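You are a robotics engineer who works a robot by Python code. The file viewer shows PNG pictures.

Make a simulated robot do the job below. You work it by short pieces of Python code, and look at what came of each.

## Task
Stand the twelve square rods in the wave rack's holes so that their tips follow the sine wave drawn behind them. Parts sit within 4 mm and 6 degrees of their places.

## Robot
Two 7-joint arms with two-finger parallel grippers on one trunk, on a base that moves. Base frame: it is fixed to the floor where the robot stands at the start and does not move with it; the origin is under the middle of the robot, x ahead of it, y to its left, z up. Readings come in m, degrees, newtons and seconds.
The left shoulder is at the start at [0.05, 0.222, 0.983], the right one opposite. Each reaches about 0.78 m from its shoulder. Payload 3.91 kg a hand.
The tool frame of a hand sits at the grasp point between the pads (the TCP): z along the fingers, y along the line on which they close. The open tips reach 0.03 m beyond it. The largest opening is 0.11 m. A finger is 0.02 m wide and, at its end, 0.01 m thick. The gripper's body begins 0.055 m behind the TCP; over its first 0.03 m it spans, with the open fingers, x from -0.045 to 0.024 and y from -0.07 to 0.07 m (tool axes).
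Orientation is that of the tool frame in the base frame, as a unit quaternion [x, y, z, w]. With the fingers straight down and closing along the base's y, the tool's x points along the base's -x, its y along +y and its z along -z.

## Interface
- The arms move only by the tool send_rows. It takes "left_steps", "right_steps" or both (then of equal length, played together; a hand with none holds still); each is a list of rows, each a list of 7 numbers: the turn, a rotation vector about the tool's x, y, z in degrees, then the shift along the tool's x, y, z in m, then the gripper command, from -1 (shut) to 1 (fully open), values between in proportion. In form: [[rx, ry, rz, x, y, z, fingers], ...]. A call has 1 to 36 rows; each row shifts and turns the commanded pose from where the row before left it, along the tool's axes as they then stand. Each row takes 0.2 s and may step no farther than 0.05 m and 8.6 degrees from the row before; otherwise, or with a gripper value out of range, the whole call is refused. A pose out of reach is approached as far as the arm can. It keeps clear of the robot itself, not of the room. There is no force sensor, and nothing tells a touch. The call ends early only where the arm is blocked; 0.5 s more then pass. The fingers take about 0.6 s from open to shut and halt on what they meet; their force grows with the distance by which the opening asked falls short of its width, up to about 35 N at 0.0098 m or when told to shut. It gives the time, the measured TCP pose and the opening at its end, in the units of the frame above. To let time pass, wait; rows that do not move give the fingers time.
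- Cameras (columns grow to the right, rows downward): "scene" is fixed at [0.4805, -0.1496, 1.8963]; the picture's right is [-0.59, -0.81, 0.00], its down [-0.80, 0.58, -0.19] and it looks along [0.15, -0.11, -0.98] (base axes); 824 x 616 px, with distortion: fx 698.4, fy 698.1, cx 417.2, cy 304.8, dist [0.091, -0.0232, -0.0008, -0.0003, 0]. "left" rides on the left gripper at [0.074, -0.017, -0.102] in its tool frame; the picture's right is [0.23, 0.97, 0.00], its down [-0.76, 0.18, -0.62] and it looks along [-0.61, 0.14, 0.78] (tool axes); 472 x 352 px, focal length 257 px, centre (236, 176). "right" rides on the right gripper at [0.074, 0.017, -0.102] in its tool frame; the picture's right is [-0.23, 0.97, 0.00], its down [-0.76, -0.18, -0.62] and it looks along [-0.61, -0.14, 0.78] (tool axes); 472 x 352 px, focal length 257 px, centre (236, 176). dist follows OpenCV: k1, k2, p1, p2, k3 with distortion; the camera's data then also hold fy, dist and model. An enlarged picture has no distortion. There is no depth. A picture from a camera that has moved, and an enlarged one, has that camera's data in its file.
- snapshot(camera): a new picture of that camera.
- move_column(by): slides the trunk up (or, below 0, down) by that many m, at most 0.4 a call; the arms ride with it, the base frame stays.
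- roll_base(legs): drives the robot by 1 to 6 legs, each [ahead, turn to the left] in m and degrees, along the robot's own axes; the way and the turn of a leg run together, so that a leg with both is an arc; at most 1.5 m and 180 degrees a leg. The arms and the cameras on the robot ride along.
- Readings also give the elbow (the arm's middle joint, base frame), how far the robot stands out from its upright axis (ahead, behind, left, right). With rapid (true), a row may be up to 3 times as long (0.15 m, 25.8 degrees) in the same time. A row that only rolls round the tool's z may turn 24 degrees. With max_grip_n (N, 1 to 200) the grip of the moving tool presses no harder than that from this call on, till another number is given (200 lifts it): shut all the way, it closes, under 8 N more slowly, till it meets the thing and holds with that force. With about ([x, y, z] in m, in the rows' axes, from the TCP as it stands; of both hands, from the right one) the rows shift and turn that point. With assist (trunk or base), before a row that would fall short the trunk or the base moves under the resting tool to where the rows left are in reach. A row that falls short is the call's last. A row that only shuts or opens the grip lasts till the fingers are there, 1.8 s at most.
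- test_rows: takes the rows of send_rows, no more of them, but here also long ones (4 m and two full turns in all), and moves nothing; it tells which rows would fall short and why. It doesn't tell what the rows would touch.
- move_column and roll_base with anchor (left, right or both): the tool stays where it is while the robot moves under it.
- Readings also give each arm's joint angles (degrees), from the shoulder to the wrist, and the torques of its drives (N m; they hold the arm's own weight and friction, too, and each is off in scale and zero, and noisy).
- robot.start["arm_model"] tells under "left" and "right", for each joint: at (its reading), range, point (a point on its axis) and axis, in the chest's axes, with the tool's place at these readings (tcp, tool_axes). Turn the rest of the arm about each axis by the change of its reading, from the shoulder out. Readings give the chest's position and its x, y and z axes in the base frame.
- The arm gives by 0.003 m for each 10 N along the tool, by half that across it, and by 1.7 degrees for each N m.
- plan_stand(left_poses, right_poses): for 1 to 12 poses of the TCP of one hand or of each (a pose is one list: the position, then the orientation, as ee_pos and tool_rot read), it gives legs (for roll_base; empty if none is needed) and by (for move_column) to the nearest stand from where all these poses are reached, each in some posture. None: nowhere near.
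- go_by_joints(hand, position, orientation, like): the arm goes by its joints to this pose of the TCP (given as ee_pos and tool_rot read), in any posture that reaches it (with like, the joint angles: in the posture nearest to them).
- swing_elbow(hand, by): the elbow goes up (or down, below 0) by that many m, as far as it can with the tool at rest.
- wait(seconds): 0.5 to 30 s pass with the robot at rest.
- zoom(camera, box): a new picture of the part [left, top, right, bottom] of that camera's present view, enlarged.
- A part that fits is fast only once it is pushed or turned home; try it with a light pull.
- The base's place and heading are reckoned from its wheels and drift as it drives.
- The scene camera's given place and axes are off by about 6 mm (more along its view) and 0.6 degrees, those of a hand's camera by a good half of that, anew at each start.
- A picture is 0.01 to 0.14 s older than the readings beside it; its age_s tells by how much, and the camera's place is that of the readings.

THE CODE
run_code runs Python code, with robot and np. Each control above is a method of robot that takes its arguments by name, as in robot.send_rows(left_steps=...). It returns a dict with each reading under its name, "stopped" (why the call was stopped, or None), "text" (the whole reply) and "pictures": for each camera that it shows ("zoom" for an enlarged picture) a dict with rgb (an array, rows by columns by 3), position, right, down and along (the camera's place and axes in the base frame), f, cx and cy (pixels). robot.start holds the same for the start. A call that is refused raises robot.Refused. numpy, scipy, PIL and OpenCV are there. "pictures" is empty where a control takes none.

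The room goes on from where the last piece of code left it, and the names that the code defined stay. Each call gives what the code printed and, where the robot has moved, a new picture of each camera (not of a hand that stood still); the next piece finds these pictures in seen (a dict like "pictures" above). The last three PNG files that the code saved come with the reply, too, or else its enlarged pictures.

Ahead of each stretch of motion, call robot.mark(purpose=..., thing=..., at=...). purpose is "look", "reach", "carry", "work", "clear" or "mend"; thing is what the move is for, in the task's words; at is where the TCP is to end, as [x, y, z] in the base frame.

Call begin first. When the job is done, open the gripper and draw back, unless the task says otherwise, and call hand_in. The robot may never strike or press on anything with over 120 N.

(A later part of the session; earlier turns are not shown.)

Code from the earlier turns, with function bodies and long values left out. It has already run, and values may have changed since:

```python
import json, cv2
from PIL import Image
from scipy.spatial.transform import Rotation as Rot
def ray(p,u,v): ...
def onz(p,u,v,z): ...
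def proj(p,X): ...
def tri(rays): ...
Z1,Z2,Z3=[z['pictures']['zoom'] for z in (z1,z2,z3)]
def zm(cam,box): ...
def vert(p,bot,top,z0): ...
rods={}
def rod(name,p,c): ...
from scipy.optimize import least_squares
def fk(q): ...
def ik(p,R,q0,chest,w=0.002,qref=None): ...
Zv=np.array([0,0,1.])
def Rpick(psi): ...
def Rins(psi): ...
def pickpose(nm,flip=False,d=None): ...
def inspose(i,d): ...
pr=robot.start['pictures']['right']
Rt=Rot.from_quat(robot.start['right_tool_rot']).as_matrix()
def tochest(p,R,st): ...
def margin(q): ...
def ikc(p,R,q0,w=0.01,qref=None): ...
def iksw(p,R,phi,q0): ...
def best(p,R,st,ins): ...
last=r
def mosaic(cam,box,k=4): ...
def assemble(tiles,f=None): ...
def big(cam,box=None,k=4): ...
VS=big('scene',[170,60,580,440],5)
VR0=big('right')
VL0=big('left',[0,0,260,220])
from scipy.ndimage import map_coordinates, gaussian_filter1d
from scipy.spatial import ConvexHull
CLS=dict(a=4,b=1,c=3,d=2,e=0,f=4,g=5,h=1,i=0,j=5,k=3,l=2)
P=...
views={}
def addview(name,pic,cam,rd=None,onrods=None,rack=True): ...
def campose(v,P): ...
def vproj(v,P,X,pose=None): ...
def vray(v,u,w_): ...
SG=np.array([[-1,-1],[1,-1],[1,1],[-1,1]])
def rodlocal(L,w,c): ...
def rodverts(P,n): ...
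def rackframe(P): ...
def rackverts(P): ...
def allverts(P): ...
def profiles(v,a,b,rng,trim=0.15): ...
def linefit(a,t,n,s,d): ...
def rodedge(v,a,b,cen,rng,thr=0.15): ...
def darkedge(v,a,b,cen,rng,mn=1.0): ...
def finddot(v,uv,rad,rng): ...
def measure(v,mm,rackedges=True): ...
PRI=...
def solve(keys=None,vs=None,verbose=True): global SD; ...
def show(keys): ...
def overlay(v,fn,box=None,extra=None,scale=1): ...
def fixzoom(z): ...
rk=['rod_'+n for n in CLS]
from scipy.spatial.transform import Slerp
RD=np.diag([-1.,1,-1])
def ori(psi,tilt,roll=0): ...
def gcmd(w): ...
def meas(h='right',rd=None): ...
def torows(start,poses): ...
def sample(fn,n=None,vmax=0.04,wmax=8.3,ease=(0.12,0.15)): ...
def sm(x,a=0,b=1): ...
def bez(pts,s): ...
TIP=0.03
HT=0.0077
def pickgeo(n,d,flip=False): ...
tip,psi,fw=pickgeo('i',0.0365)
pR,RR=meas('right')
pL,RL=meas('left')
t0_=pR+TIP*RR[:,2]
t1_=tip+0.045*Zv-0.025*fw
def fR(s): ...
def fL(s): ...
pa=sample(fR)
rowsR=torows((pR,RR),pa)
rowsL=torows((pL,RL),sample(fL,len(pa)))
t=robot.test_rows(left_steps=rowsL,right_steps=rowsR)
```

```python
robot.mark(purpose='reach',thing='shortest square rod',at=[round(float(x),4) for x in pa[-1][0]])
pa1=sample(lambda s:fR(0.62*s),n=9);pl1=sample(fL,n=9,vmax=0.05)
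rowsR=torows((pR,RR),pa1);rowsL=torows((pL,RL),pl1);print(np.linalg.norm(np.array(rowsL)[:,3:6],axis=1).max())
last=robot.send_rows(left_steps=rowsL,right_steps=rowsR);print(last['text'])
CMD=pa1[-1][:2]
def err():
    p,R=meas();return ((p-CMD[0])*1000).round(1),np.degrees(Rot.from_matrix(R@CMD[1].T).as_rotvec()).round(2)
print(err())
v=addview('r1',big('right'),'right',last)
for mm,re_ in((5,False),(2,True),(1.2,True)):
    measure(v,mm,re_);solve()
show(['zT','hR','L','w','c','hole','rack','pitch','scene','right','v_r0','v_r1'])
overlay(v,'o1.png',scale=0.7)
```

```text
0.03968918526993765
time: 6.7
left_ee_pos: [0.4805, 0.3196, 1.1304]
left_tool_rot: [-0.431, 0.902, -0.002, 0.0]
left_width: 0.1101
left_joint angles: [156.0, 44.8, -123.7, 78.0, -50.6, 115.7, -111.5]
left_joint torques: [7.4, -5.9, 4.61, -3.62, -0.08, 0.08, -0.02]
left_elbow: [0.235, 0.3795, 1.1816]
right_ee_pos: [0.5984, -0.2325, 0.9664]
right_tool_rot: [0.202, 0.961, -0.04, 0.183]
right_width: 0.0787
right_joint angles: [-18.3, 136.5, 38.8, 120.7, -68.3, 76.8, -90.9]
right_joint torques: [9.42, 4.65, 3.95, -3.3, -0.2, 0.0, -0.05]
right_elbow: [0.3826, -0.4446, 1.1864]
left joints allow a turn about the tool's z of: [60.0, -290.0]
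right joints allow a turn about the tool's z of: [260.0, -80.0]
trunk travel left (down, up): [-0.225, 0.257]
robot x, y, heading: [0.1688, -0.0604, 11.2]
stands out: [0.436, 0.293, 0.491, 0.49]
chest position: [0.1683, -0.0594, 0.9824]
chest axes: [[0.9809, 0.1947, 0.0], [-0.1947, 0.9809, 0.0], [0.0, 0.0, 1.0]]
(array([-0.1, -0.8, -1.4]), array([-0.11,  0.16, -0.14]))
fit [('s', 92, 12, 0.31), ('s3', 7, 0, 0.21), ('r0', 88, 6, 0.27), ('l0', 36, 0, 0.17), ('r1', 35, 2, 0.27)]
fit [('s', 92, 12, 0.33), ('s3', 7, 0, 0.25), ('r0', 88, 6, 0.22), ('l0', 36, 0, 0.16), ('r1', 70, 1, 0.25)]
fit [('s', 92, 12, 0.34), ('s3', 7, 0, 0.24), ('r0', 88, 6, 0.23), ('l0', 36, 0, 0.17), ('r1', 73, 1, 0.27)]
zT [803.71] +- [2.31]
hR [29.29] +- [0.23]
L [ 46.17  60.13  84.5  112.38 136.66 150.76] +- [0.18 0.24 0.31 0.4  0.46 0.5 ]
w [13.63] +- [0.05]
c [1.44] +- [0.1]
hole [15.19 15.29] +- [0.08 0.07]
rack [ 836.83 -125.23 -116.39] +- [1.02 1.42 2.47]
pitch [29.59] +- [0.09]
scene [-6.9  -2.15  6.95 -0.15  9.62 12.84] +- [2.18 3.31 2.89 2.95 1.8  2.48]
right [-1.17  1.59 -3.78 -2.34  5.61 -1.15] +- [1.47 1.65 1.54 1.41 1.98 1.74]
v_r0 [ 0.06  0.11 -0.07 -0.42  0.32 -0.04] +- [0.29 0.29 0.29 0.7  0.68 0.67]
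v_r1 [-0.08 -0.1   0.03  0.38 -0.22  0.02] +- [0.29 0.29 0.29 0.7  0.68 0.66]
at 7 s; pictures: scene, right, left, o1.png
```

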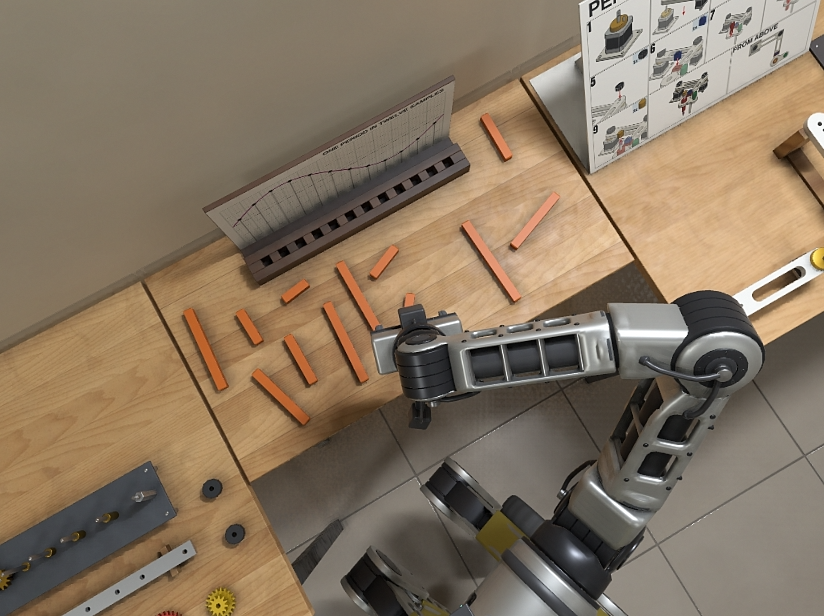

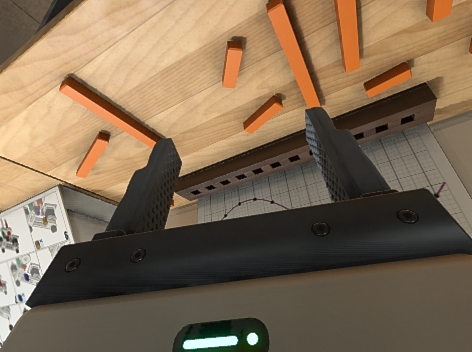

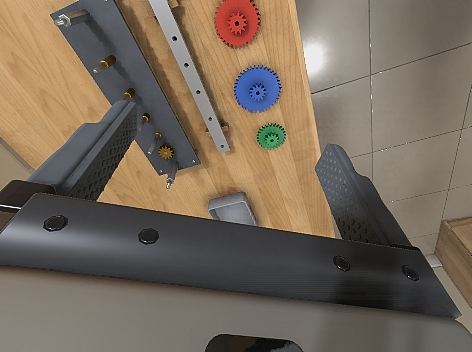

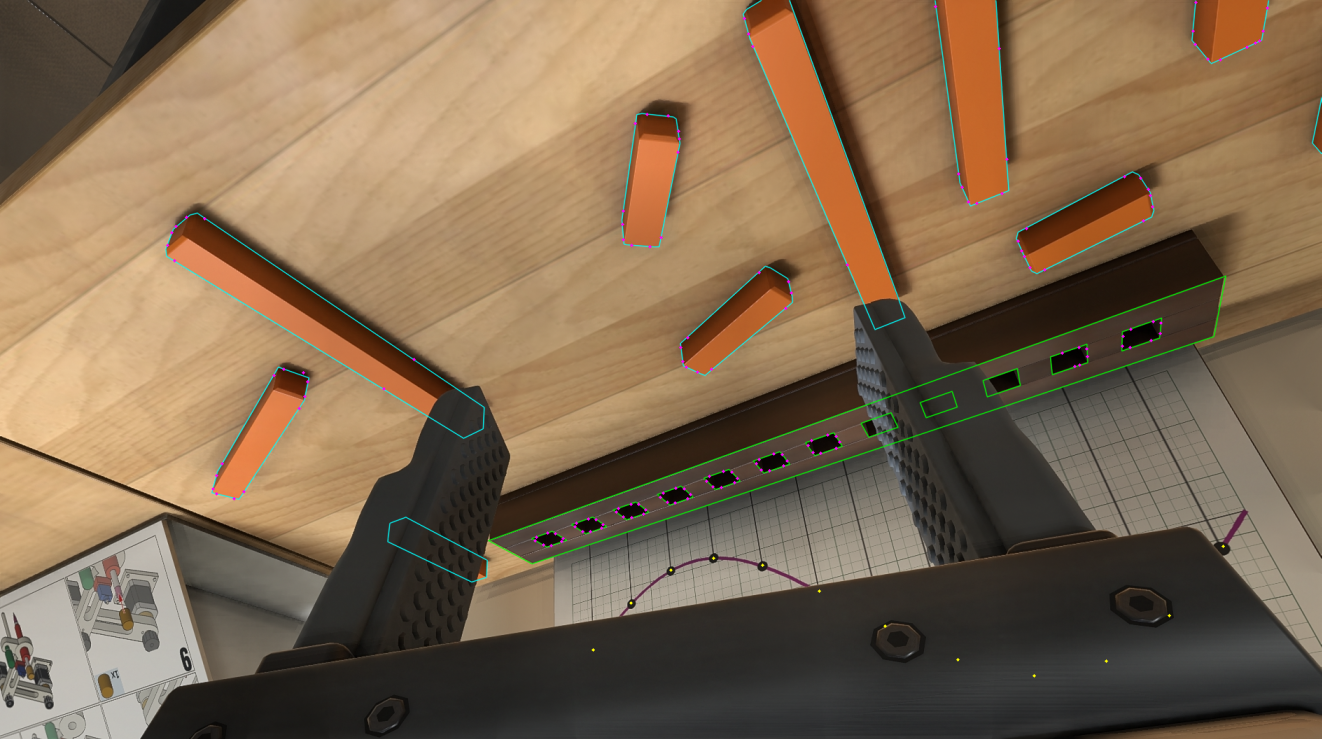

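```python
def go(poses,**kw):
    global last,CMD
    rows=torows(CMD,poses);t=robot.test_rows(right_steps=rows)
    if 'every row is in reach' not in t['text']:
        print('NOT RUN',t['text']);return False
    last=robot.send_rows(right_steps=rows,**kw);CMD=poses[-1][:2]
    print('t',last['time'],'stop',last['stopped'],'err',*err(),'w',last['right_width'],'q',last['right_joint angles'],'chest z',last['chest position'][2])
    if last['stopped']:print(last['text'])
    return last['stopped'] is None
tip,psi1,fw=pickgeo('i',0.0365)
ta=CMD[0]+TIP*CMD[1][:,2];tb=tip+0.035*Zv-0.02*fw;psa=11.2+(psi-11.2)*0.62
def f(s):
    R=ori(psa+(psi1-psa)*s,35*0.62+35*0.38*s);return ta+(tb-ta)*s-TIP*R[:,2],R,gcmd(0.079+(0.038-0.079)*s)
go(sample(f,n=5))
v=addview('r2',big('right'),'right',last)
for mm,re_ in((4,False),(2,True),(1.0,True)):
    measure(v,mm,re_);solve()
show(['zT','hR','L','w','c','hole','rack','pitch','scene','right','v_r0','v_r1','v_r2'])
overlay(v,'o1.png',scale=0.7)
```

```text
t 8.2 stop None err [-1.1  0.1 -0.3] [-0.15  0.07  0.21] w 0.0375 q [-41.7, 144.2, 44.7, 125.3, -92.0, 82.9, -47.8] chest z 0.9813
fit [('s', 92, 12, 0.33), ('s3', 7, 0, 0.18), ('r0', 88, 6, 0.24), ('l0', 36, 0, 0.18), ('r1', 73, 1, 0.31), ('r2', 24, 0, 0.41)]
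fit [('s', 92, 12, 0.35), ('s3', 7, 0, 0.18), ('r0', 88, 6, 0.21), ('l0', 36, 0, 0.16), ('r1', 73, 1, 0.3), ('r2', 44, 0, 0.35)]
fit [('s', 92, 12, 0.35), ('s3', 7, 0, 0.15), ('r0', 88, 6, 0.24), ('l0', 36, 0, 0.16), ('r1', 73, 1, 0.3), ('r2', 46, 0, 0.42)]
zT [801.74] +- [1.94]
hR [29.29] +- [0.15]
L [ 46.31  60.33  84.82 112.8  137.17 151.46] +- [0.14 0.2  0.25 0.32 0.36 0.39]
w [13.7] +- [0.04]
c [1.39] +- [0.07]
hole [15.19 15.35] +- [0.07 0.06]
rack [ 836.68 -125.62 -115.44] +- [0.78 1.21 1.91]
pitch [29.71] +- [0.07]
scene [-6.38 -3.6   4.1  -1.77 10.39 11.85] +- [2.13 3.14 2.44 2.83 1.71 1.96]
right [-2.27  1.29 -4.39 -0.86  5.09 -1.93] +- [1.33 1.48 1.24 0.92 1.69 1.2 ]
v_r0 [ 0.05  0.13 -0.23 -0.33  0.78 -0.2 ] +- [0.28 0.28 0.29 0.67 0.64 0.64]
v_r1 [-0.23 -0.43  0.54  0.35  0.1  -0.3 ] +- [0.22 0.22 0.2  0.57 0.55 0.51]
v_r2 [ 0.16  0.31 -0.35 -0.04 -0.79  0.47] +- [0.26 0.27 0.26 0.61 0.59 0.63]
at 8 s; pictures: scene, right, o1.png
```

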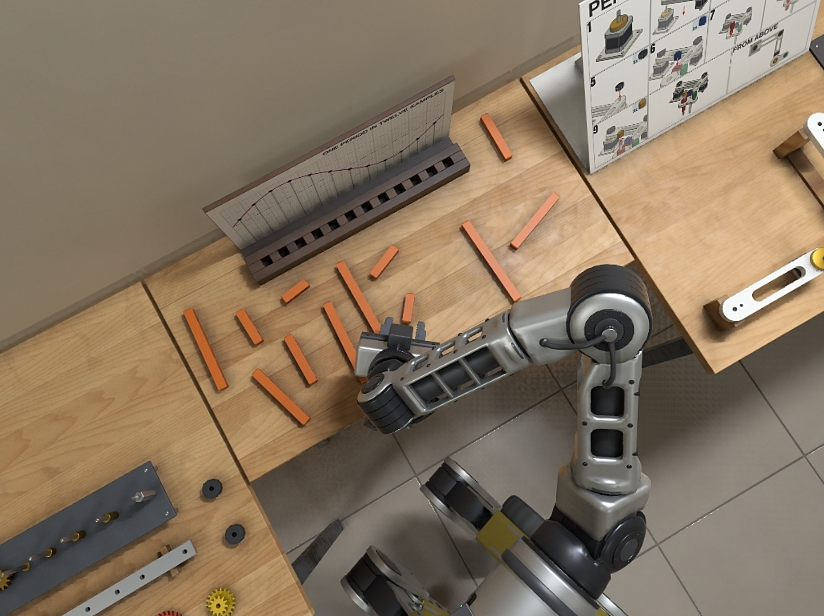

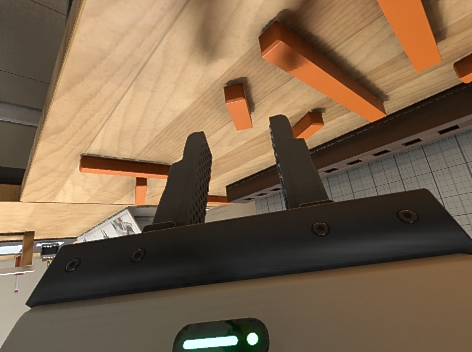

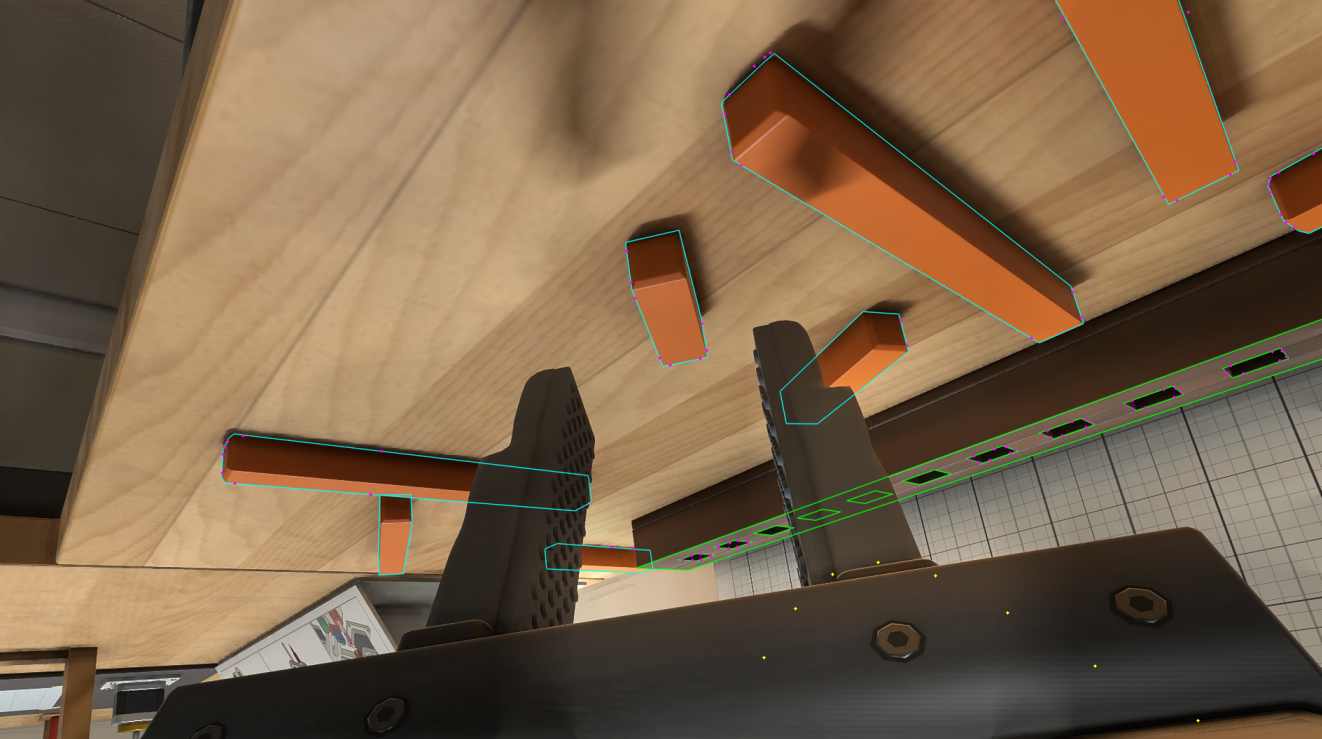

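```python
cr=[]
for n in('r0','r1','r2'):
    v=views[n];row=[]
    for s in(-1,1):
        c=vproj(v,P,v['tp']+v['tR']@np.array([0.0,s*v['w']/2,0.03]))[0].astype(int)
        x0,y0=c[0]-80,c[1]-110
        im=v['pic']['rgb'][y0:y0+220,x0:x0+160].astype(float)
        im=(255*(im/255)**0.55).astype(np.uint8);im=cv2.resize(im,None,fx=2,fy=2,interpolation=cv2.INTER_CUBIC)
        B=np.array([[x,s*(v['w']/2+y),z] for x,y,z in [(.01,0,0),(.01,0,.03),(-.01,0,.03),(-.01,0,0)]])
        U=(vproj(v,P,B@v['tR'].T+v['tp'])-[x0,y0])*2+0.5
        cv2.polylines(im,[U.round().astype(np.int32)],False,(0,255,255),1)
        row.append(im);print(n,s,x0,y0,v['w'])
    cr.append(np.vstack(row))
Image.fromarray(np.hstack(cr)).save('f.png')
```

```text
r0 -1 532 512 0.1098
r0 1 1250 367 0.1098
r1 -1 629 484 0.0787
r1 1 1137 383 0.0787
r2 -1 755 449 0.0375
r2 1 999 400 0.0375
at 8 s; pictures: f.png
```

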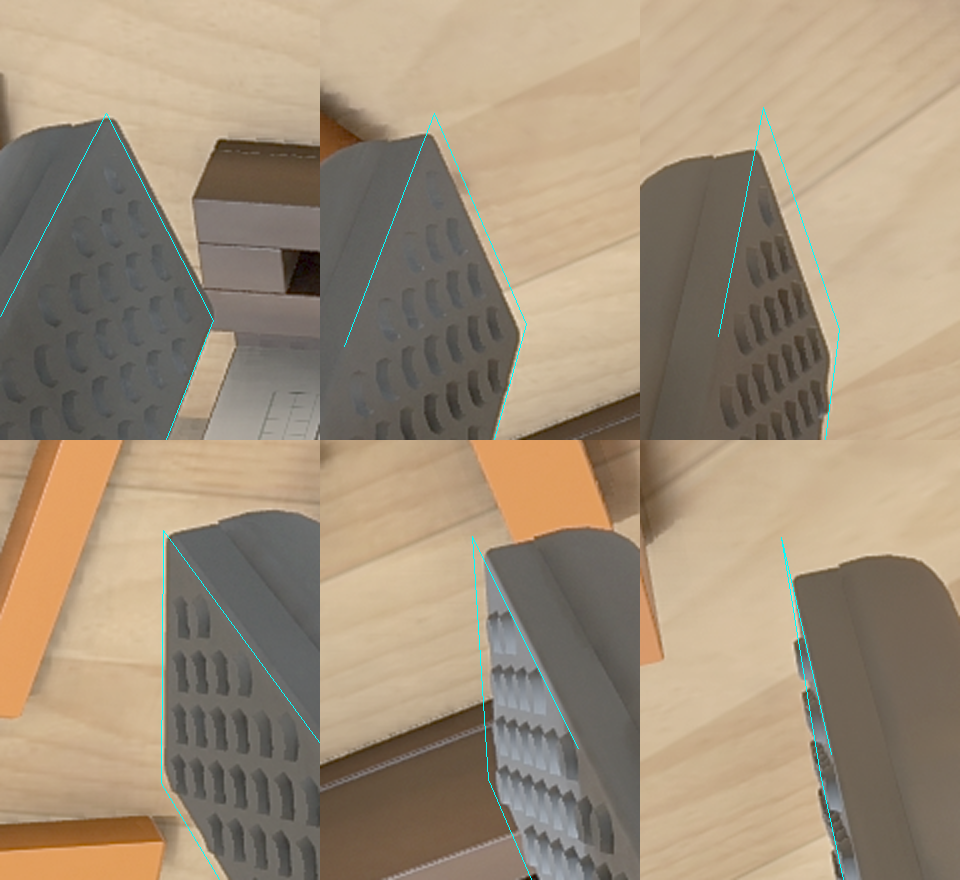

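```python
for n in('r0','r1','r2'):
    v=views[n];print(n,(v['tR'].T@(v['p']-v['tp'])*1000).round(2),(v['tR'].T@v['R']).T.round(4).tolist())
obs={('r0',-1):[(532+112/2,512+117/2),(532+213/2,512+318/2)],('r1',-1):[(629+(431-320)/2,484+133/2),(629+(520-320)/2,484+335/2)],('r2',-1):[(755+(757-640)/2,449+149/2),(755+(830-640)/2,449+358/2)],
('r0',1):[(1250+167/2,367+(536-440)/2),(1250+164/2,367+(775-440)/2)],('r1',1):[(1137+(484-320)/2,383+(551-440)/2),(1137+(497-320)/2,383+(785-440)/2)],('r2',1):[(999+(792-640)/2,400+(578-440)/2)]}
for (n,s),qs in obs.items():
    v=views[n]
    for q,x in zip(qs,(0.01,-0.01)):
        d=v['R']@Rot.from_rotvec(P['right'][3:]).as_matrix()@np.array([(q[0]-v['pic']['cx'])/v['pic']['f'],(q[1]-v['pic']['cy'])/v['pic']['f'],1]);o=v['p']+v['R']@P['right'][:3]
        o=v['tR'].T@(o-v['tp']);d=v['tR'].T@d
        print(n,s,v['w']/2,((o+d*(x-o[0])/d[0])*1000).round(1))
```

```text
r0 [  74.4    17.57 -100.05] [[-0.2291, 0.9734, 0.0019], [-0.7632, -0.1784, -0.6211], [-0.6042, -0.1438, 0.7837]]
r1 [  74.85   17.36 -103.58] [[-0.2253, 0.9743, 0.0002], [-0.7628, -0.1763, -0.6221], [-0.6061, -0.1403, 0.7829]]
r2 [  73.33   16.72 -101.96] [[-0.2287, 0.9735, -0.001], [-0.7607, -0.1794, -0.6238], [-0.6075, -0.1419, 0.7816]]
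r0 -1 0.0549 [ 10.  -54.3  29.5]
r0 -1 0.0549 [-10.  -55.1  30.6]
r1 -1 0.03935 [ 10.  -38.6  25.9]
r1 -1 0.03935 [-10.  -39.3  27.6]
r2 -1 0.01875 [ 10.  -18.6  24.1]
r2 -1 0.01875 [-10.  -19.2  26.5]
r0 1 0.0549 [10.  54.8 29.2]
r0 1 0.0549 [-10.   55.2  31.2]
r1 1 0.03935 [10.  39.8 26.4]
r1 1 0.03935 [-10.   39.9  27.9]
r2 1 0.01875 [10.  18.8 24. ]
at 8 s; pictures: none, as the robot has not moved
```

```python
MR=Rot.from_matrix([views[n]['tR'].T@views[n]['R'] for n in('r0','r1','r2')]+[Rt.T@np.stack([pr['right'],pr['down'],pr['along']],1)]).mean().as_matrix()
MP=np.array([0.074,0.0172,-0.1018])
def fuse(v):
    if 'rawp' not in v:v['rawp'],v['rawR'],v['rawtp'],v['rawtR']=v['p'],v['R'],v['tp'],v['tR']
    R=Rot.from_matrix([v['rawtR'],v['rawR']@MR.T]).mean().as_matrix()
    p=(v['rawtp']+v['rawp']-R@MP)/2
    v['tp'],v['tR'],v['p'],v['R']=p,R,p+R@MP,R@MR
for n in('r0','r1','r2'):fuse(views[n])
FO=[(s*views[n]['w']/2,k,(q[0]-views[n]['pic']['cx'])/views[n]['pic']['f'],(q[1]-views[n]['pic']['cy'])/views[n]['pic']['f']) for (n,s),qs in obs.items() for k,q in enumerate(qs)]
P['fing']=np.array([0.01,-0.01,0.03,0.0])
LN=(100+55*np.sin(np.radians([-75,-45,-15,15,45,75])))/1000
def mount(Q):
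    return MP+MR@Q['right'][:3],MR@Rot.from_rotvec(Q['right'][3:]).as_matrix()
def extra(Q):
    p,R=mount(Q);F=Q['fing']
    X=np.array([[F[k],y+np.sign(y)*F[3],F[2]] for y,k,_,_ in FO]);c=(X-p)@R
    return np.r_[((c[:,:2]/c[:,2:]-np.array(FO)[:,2:])*1030/2.0).ravel(),(F-[0.0097,-0.0097,0.0297,0])/[.0005,.0005,.001,.0005],(Q['L']-LN)/0.0002]
PRI['pitch']=np.array([0.00003])
def solve(keys=None,vs=None,verbose=True):
    vs=[views[n] for n in (vs or views)];keys=keys or [k for k in P if k!='out']
    P0={k:P[k].copy() for k in P};sl={};n=0
    for k in keys:sl[k]=slice(n,n+len(P[k]));n+=len(P[k])
    names=list(CLS)+['rack'];AV=allverts(P);off=dict(zip(names,np.cumsum([0]+[len(AV[k]) for k in names])))
    pre=[(np.array([off[o[0]]+o[1] for o in v['obs']],int),np.array([off[o[0]]+o[2] for o in v['obs']],int),np.array([o[3] for o in v['obs']]).reshape(-1,2,2),np.array([off[o[0]]+o[1] for o in v['pts']],int),np.array([o[2] for o in v['pts']]).reshape(-1,2)) for v in vs]
    def res(x,split=False):
        Q=dict(P0);Q.update({k:x[sl[k]]/1000 for k in keys});AV=allverts(Q);X=np.vstack([AV[k] for k in names]);out=[]
        for v,(I,J,E,K,D) in zip(vs,pre):
            U=vproj(v,Q,X);t=U[J]-U[I];t/=np.linalg.norm(t,axis=1)[:,None];d=E-U[I][:,None]
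            out.append(np.r_[(d[...,0]*t[:,None,1]-d[...,1]*t[:,None,0]).ravel(),(U[K]-D).ravel()]/0.7)
        if split:return out
        r_=np.concatenate(out);out=[np.sign(r_)*np.sqrt(2*(np.sqrt(1+r_**2)-1)),extra(Q)]
        for k in keys:
            if k.startswith('v_'):out.append(Q[k]/np.r_[[.0005]*3,[.0013]*3]/(1.5 if k=='v_l0' else 1))
            elif k in PRI:out.append((Q[k]-(0.03 if k=='pitch' else 0))/PRI[k])
            else:out.append((Q[k]-P0[k])/0.02)
        return np.concatenate(out)
    s=least_squares(res,np.concatenate([P[k] for k in keys])*1000,max_nfev=25)
    for k in keys:P[k]=s.x[sl[k]]/1000
    sd=np.sqrt(np.diag(np.linalg.inv(s.jac.T@s.jac)))
    SD.update({k:sd[sl[k]] for k in keys})
    if verbose:print('fit',[(v['name'],len(v['obs']),len(v['pts']),round(float(np.median(np.abs(o))*0.7),2) if len(o) else None) for v,o in zip(vs,res(s.x,True))])
solve()
for v in views.values():measure(v,1.0)
solve()
show(['zT','hR','L','w','c','hole','rack','pitch','scene','right','fing','v_r0','v_r1','v_r2'])
print(mount(P)[0]*1000,extra(P).round(1))
def truepose(v):
    p,R=campose(v,P);mp,mR=mount(P);Rt_=R@mR.T;return p-Rt_@mp,Rt_
def verr(v,cmd):
    p,R=truepose(v);return ((p-cmd[0])*1000).round(2),np.degrees(Rot.from_matrix(R@cmd[1].T).as_rotvec()).round(2)
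views['r0']['cmd']=(pR,RR);views['r1']['cmd']=pa1[-1][:2];views['r2']['cmd']=CMD
for n in('r0','r1','r2'):print(n,*verr(views[n],views[n]['cmd']))
```

```text
fit [('s', 92, 12, 0.35), ('s3', 7, 0, 0.19), ('r0', 88, 6, 0.24), ('l0', 36, 0, 0.18), ('r1', 73, 1, 0.28), ('r2', 46, 0, 0.34)]
fit [('s', 92, 12, 0.35), ('s3', 6, 0, 0.25), ('r0', 88, 6, 0.21), ('l0', 36, 0, 0.16), ('r1', 73, 1, 0.25), ('r2', 44, 0, 0.31)]
zT [798.59] +- [0.8]
hR [29.66] +- [0.12]
L [ 46.84  61.06  85.77 114.1  138.74 153.06] +- [0.08 0.11 0.12 0.14 0.12 0.13]
w [13.82] +- [0.03]
c [1.5] +- [0.07]
hole [15.36 15.51] +- [0.06 0.05]
rack [ 839.35 -124.48 -116.76] +- [0.64 0.65 1.89]
pitch [30.01] +- [0.02]
scene [-4.78 -0.8  -3.63  0.66  8.65 13.31] +- [1.9  3.09 1.17 2.8  1.74 1.88]
right [-2.43 -0.25 -5.67 -1.91  4.51 -0.88] +- [0.3  0.6  0.76 1.05 1.72 1.13]
fing [ 9.83 -9.5  30.05  0.66] +- [0.34 0.36 0.82 0.2 ]
v_r0 [-0.21  0.2  -0.55 -0.02 -0.06 -0.03] +- [0.42 0.42 0.36 0.93 0.9  0.95]
v_r1 [ 0.02 -0.36  0.1   0.52  1.19 -1.06] +- [0.33 0.33 0.31 0.85 0.83 0.76]
v_r2 [ 0.28 -0.19  0.14 -0.2  -0.86  1.13] +- [0.35 0.37 0.35 0.87 0.86 0.81]
[  78.17932536   15.6878535  -106.07949886] [ 0.1  0.2  0.4 -0.8 -0.4  0.2 -0.2  0.3  0.3  0.   0.2  0.2 -0.4 -0.1
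 -0.   0.3  0.   0.   0.7 -0.  -0.7  0.   0.3  0.4  0.3  1.3 -0.2 -0.2
  0.  -0.7 -0.8 -0.3]
r0 [-0.47 -0.13 -0.35] [-0.04  0.05 -0.04]
r1 [-0.71 -0.19 -1.11] [-0.12  0.2   0.02]
r2 [-0.89 -0.24 -0.15] [-0.14 -0.04  0.13]
at 8 s; pictures: none, as the robot has not moved
```

```python
BIAS=np.array([-0.0007,-0.0002,-0.0005])
tip,psi1,fw=pickgeo('i',0.0365)
R1=ori(psi1,35);ta=CMD[0]+TIP*CMD[1][:,2];tb=tip-BIAS;sl_=Slerp([0,1],Rot.from_matrix([CMD[1],R1]))
def f(s):
    R=sl_(s).as_matrix();return bez([ta,tb+0.015*Zv-0.004*fw,tb],s)-TIP*R[:,2],R,gcmd(0.038-0.008*s)
ps_=sample(f,n=4);robot.mark(purpose='reach',thing='47 mm square rod',at=ps_[-1][0].round(4).tolist())
go(ps_+[(ps_[-1][0],ps_[-1][1],-1)],max_grip_n=20)
print(last['text'])
def newview(name,onrods,filled=(),box=None):
    v=addview(name,big('right',box),'right',last,onrods=onrods);fuse(v);v['cmd']=CMD;v['filled']=list(filled);return v
table=list('abcdefghjkl')
v=newview('p_i',table)
for mm in(2.5,1.0):measure(v,mm);solve(['v_p_i'],['p_i'])
print(verr(v,CMD),P['v_p_i']*1000)
v['rods']=table+['i'];overlay(v,'o1.png',scale=0.7);v['rods']=list(table)
```

```text
t 10.5 stop None err [-2.7 -1.2  0.2] [-0.1   0.02  0.04] w 0.0134 q [-51.0, 139.8, 45.4, 124.2, -101.6, 83.8, -46.8] chest z 0.9825
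time: 10.5
left_ee_pos: [0.4807, 0.3195, 1.1306]
left_tool_rot: [-0.432, 0.902, -0.001, 0.002]
left_width: 0.1101
left_joint angles: [156.8, 44.3, -125.3, 77.9, -50.0, 115.1, -112.2]
left_joint torques: [8.11, -5.86, 4.35, -3.49, 0.02, -0.07, 0.03]
left_elbow: [0.232, 0.377, 1.1832]
right_ee_pos: [0.6264, -0.2404, 0.8316]
right_tool_rot: [0.365, 0.881, -0.116, 0.278]
right_width: 0.0134
right_joint angles: [-51.0, 139.8, 45.4, 124.2, -101.6, 83.8, -46.8]
right_joint torques: [11.99, 3.24, 4.43, -1.6, -0.31, 0.42, 0.01]
right_elbow: [0.4832, -0.4096, 1.1195]
right joints allow a turn about the tool's z of: [220.0, -120.0]
trunk travel left (down, up): [-0.225, 0.257]
robot x, y, heading: [0.1688, -0.0604, 11.2]
stands out: [0.456, 0.293, 0.49, 0.475]
chest position: [0.1676, -0.061, 0.9825]
chest axes: [[0.9808, 0.1948, 0.0], [-0.1948, 0.9808, 0.0], [0.0, 0.0, 1.0]]
fit [('p_i', 16, 0, 0.33)]
fit [('p_i', 17, 0, 0.29)]
(array([-1.38, -0.04, -0.52]), array([-0.12,  0.18, -0.02])) [ 1.1600174   0.14312023  0.12549517  1.56619016 -2.28408728 -1.05513771]
at 11 s; pictures: scene, right, o1.png
```

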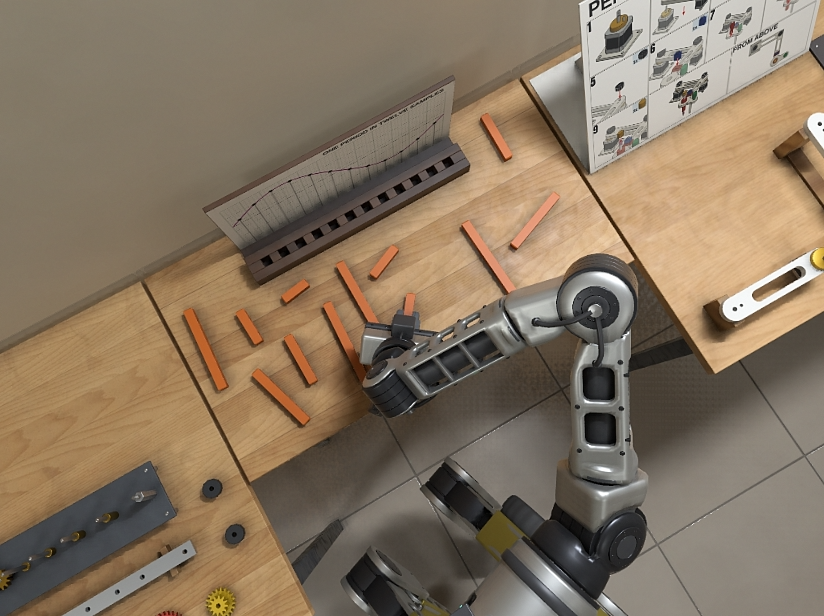

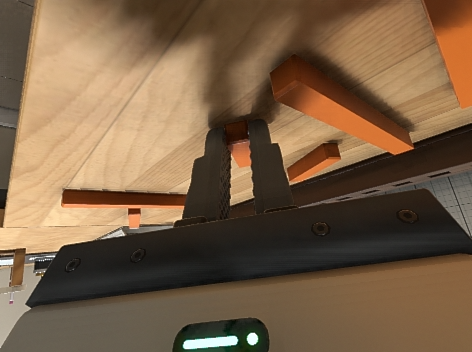

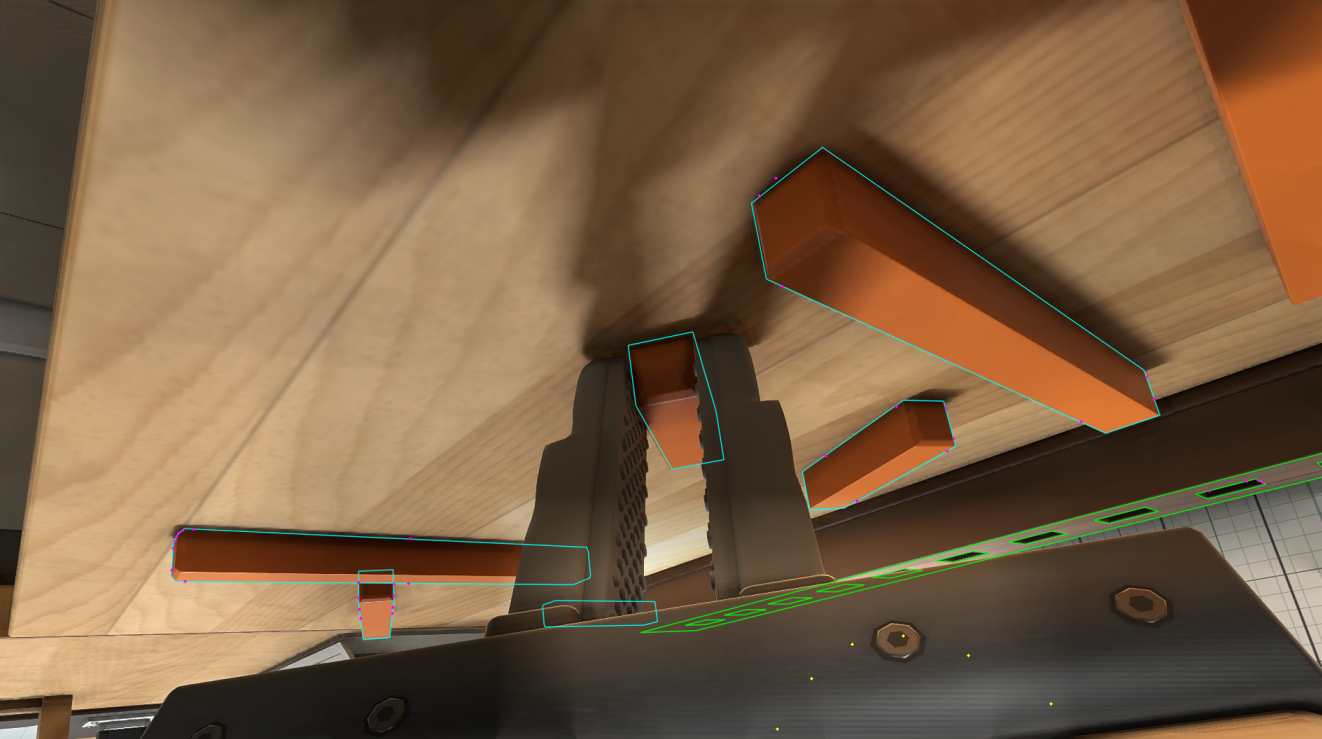

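```python
def boxpts(lo,hi,step=0.006):
    ax=[np.linspace(a,b,max(2,int(np.ceil((b-a)/step))+1)) for a,b in zip(lo,hi)]
    G=np.stack(np.meshgrid(*ax,indexing='ij'),-1);m=np.zeros(G.shape[:3],bool);m[[0,-1]]=1;m[:,[0,-1]]=1;m[:,:,[0,-1]]=1
    return G[m]
FIX={'body':np.vstack([boxpts([-.045,-.07,-.085],[.024,.07,-.055],.01),boxpts([-.06,-.06,-.14],[.04,.06,-.085],.012),boxpts([-.055,-.055,-.245],[.055,.055,-.14],.015)]),'cam':boxpts([.06,-.008,-.14],[.11,.042,-.09],.01)}
def handpts(w):
    f=np.vstack([boxpts([-.01,0,0],[.01,.01,.03],.004),boxpts([-.013,0,-.055],[.013,.016,0],.005)])+[0,w/2,0]
    return dict(FIX,fing=np.vstack([f,f*[1,-1,1]]))
placed={}
def obstacles(skip=()):
    o,n,t=rackframe(P);B=np.stack([n,t,Zv],1);zT=P['zT'][0];hR=P['hR'][0]
    O={'table':(np.array([0.7,-0.3,zT-0.05]),np.eye(3),np.array([2,2,0.05])),
       'rack':(o+0.165*t-hR/2*Zv,B,np.array([.022,.196,hR/2])),'board':(o+0.165*t+0.05*n+0.07*Zv,B,np.array([.005,.197,.1])),
       'poster':(np.array([0.74,-0.86,1.0]),B,np.array([.125,.2,.25]))}
    for k in table:
        if k in skip:continue
        x,y,ps=P['rod_'+k];O['rod_'+k]=(np.array([x,y,zT+.007]),Rot.from_euler('z',ps).as_matrix(),np.array([P['L'][CLS[k]]/2,.007,.007]))
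    for i,k in placed.items():
        if k in skip:continue
        L=P['L'][CLS[k]];O['hole%d'%(i+1)]=(o+i*.03*t+(L/2-.025)*Zv,B,np.array([.007,.007,L/2]))
    return O
def clear(poses,held=None,skip=(),top=5,w=None):
    O=obstacles(skip);best={}
    for i,(p,R,g) in enumerate(poses):
        parts=handpts(w or max(0.0134,(g+1)*0.055))
        if held is not None:parts['held']=boxpts([-held['L']/2,-.007,-.007],[held['L']/2,.007,.007],.005)@held['R'].T+held['c']
        for pn,X in parts.items():
            X=X@R.T+p
            for on,(c,B,h) in O.items():
                q=np.abs((X-c)@B)-h;d=(np.linalg.norm(np.maximum(q,0),axis=1)+np.minimum(q.max(1),0)).min()
                if (pn,on) not in best or d<best[pn,on][0]:best[pn,on]=(d,i)
    out=sorted(best.items(),key=lambda a:a[1][0])[:top]
    print('clear:',[(a+'/'+b,round(d*1000,1),i) for (a,b),(d,i) in out]);return out
def inhand(n,v,flip=False):
    p,R=truepose(v);x,y,ps=P['rod_'+n];ps=ps+(np.pi if flip else 0)
    u=-np.array([np.cos(ps),np.sin(ps),0]);c=R.T@(np.array([x,y,P['zT'][0]+0.007])-p);ut=R.T@u
    print('in hand: centre',(c*1000).round(2),'axis',ut.round(4),'pitch',np.degrees(np.arctan2(-ut[2],ut[0])).round(2),'tip height',((p+TIP*R[:,2])[2]-P['zT'][0]).round(4))
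    c[1]=0;ut[1]=0;ut/=np.linalg.norm(ut);ey=np.array([0,1.,0])
    return dict(n=n,L=P['L'][CLS[n]],c=c,R=np.stack([ut,ey,np.cross(ut,ey)],1))
def holepose(held,i,h):
    # tool pose with the rod's foot h above the rack's top, over hole i (0-based)
    o,n,t=rackframe(P);W=np.stack([Zv,t,np.cross(Zv,t)],1);R=W@held['R'].T
    return o+i*P['pitch'][0]*t+(h+held['L']/2)*Zv-R@held['c'],R
def carry(held,i,psi0,h=0.005,lift=0.05,back=0.03,roll=180,off=None):
    p1,R1=holepose(held,i,h);p1=p1-(BIAS if off is None else off);o,n,t=rackframe(P);psi1=np.degrees(P['rack'][2])
    p0,R0=CMD;t0=p0+TIP*R0[:,2];t1=p1+TIP*R1[:,2]
    E0=Rot.from_matrix(ori(psi0,35).T@R0).as_rotvec();E1=Rot.from_matrix(ori(psi1,55,roll).T@R1).as_rotvec()
    def f(s):
        a=np.clip((s-0.04)/0.88,0,1);a=0.5*a+0.5*sm(a)
        R=ori(psi0+(psi1-psi0)*a,35+20*sm(a,0.3,1),roll*a)@Rot.from_rotvec((1-a)*E0+a*E1).as_matrix()
        zt=max(t1[2]+0.03,t0[2]+lift)
        tp=bez([t0,[t0[0],t0[1],zt],[t0[0],t0[1],zt+.01],[*(t1-back*2*n)[:2],zt+.01],[*(t1-0.3*back*n)[:2],t1[2]+0.03],t1],s)
        return tp-TIP*R[:,2],R,-1
    return f
held=inhand('i',views['p_i']);table=[k for k in table if k!='i']
f=carry(held,9,psi1);ps_=sample(f);print(len(ps_));clear(ps_,held)
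print(robot.test_rows(right_steps=torows(CMD,ps_))['text'])
```

```text
in hand: centre [-10.84   0.48  38.39] axis [ 8.195e-01 -3.000e-04 -5.730e-01] pitch 34.96 tip height 0.0077
21
clear: [('held/rack', np.float64(5.5), 20), ('held/table', np.float64(23.4), 0), ('fing/table', np.float64(25.2), 0), ('fing/rod_g', np.float64(28.8), 0), ('held/rod_g', np.float64(34.2), 0)]
every row is in reach
at 11 s; pictures: scene
```

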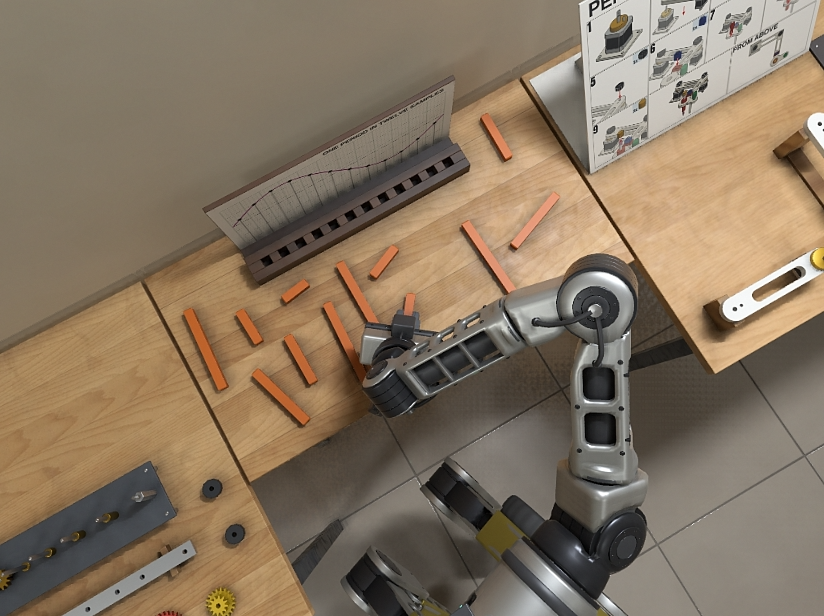

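```python
robot.mark(purpose='carry',thing='47 mm square rod to hole 10 of the wave rack',at=holepose(held,9,-0.024)[0].round(4).tolist())
go(ps_)
v=newview('h_i',table,box=[0,0,472,264])
for mm in(2.5,1.0):measure(v,mm);solve(['v_h_i'],['h_i'])
print(verr(v,CMD),P['v_h_i']*1000)
def heldverts(v,held):
    p,R=truepose(v);return (rodlocal(held['L'],0.014,0.0015)@held['R'].T+held['c'])@R.T+p
ED=[(a+i,a+(i+1)%4) for a in(0,4,8,12) for i in range(4)]+[(4+i,12+i) for i in range(4)]+[(i,4+i) for i in range(4)]+[(8+i,12+i) for i in range(4)]
V=heldverts(v,held)
overlay(v,'o1.png',scale=0.7)
overlay(v,'o2.png',box=(760,380,1160,860),extra=[(V[a],V[b]) for a,b in ED],scale=2)
Image.fromarray(cv2.resize(v['pic']['rgb'][380:860,760:1160],None,fx=2,fy=2,interpolation=cv2.INTER_CUBIC)).save('o3.png')
```

```text
t 15.1 stop None err [-0.1 -0.7 -0.4] [-0.14  0.02  0.02] w 0.0132 q [-47.6, 105.1, 43.3, 106.6, -131.7, 49.2, 67.4] chest z 0.9827
fit [('h_i', 28, 6, 0.36)]
fit [('h_i', 30, 6, 0.38)]
(array([-1.13, -0.93, -0.36]), array([-0.2 , -0.01, -0.01])) [ 0.57230325  0.58503808 -0.22328173  0.79824147  1.00857783  0.02297884]
at 15 s; pictures: scene, right, o1.png, o2.png, o3.png
```

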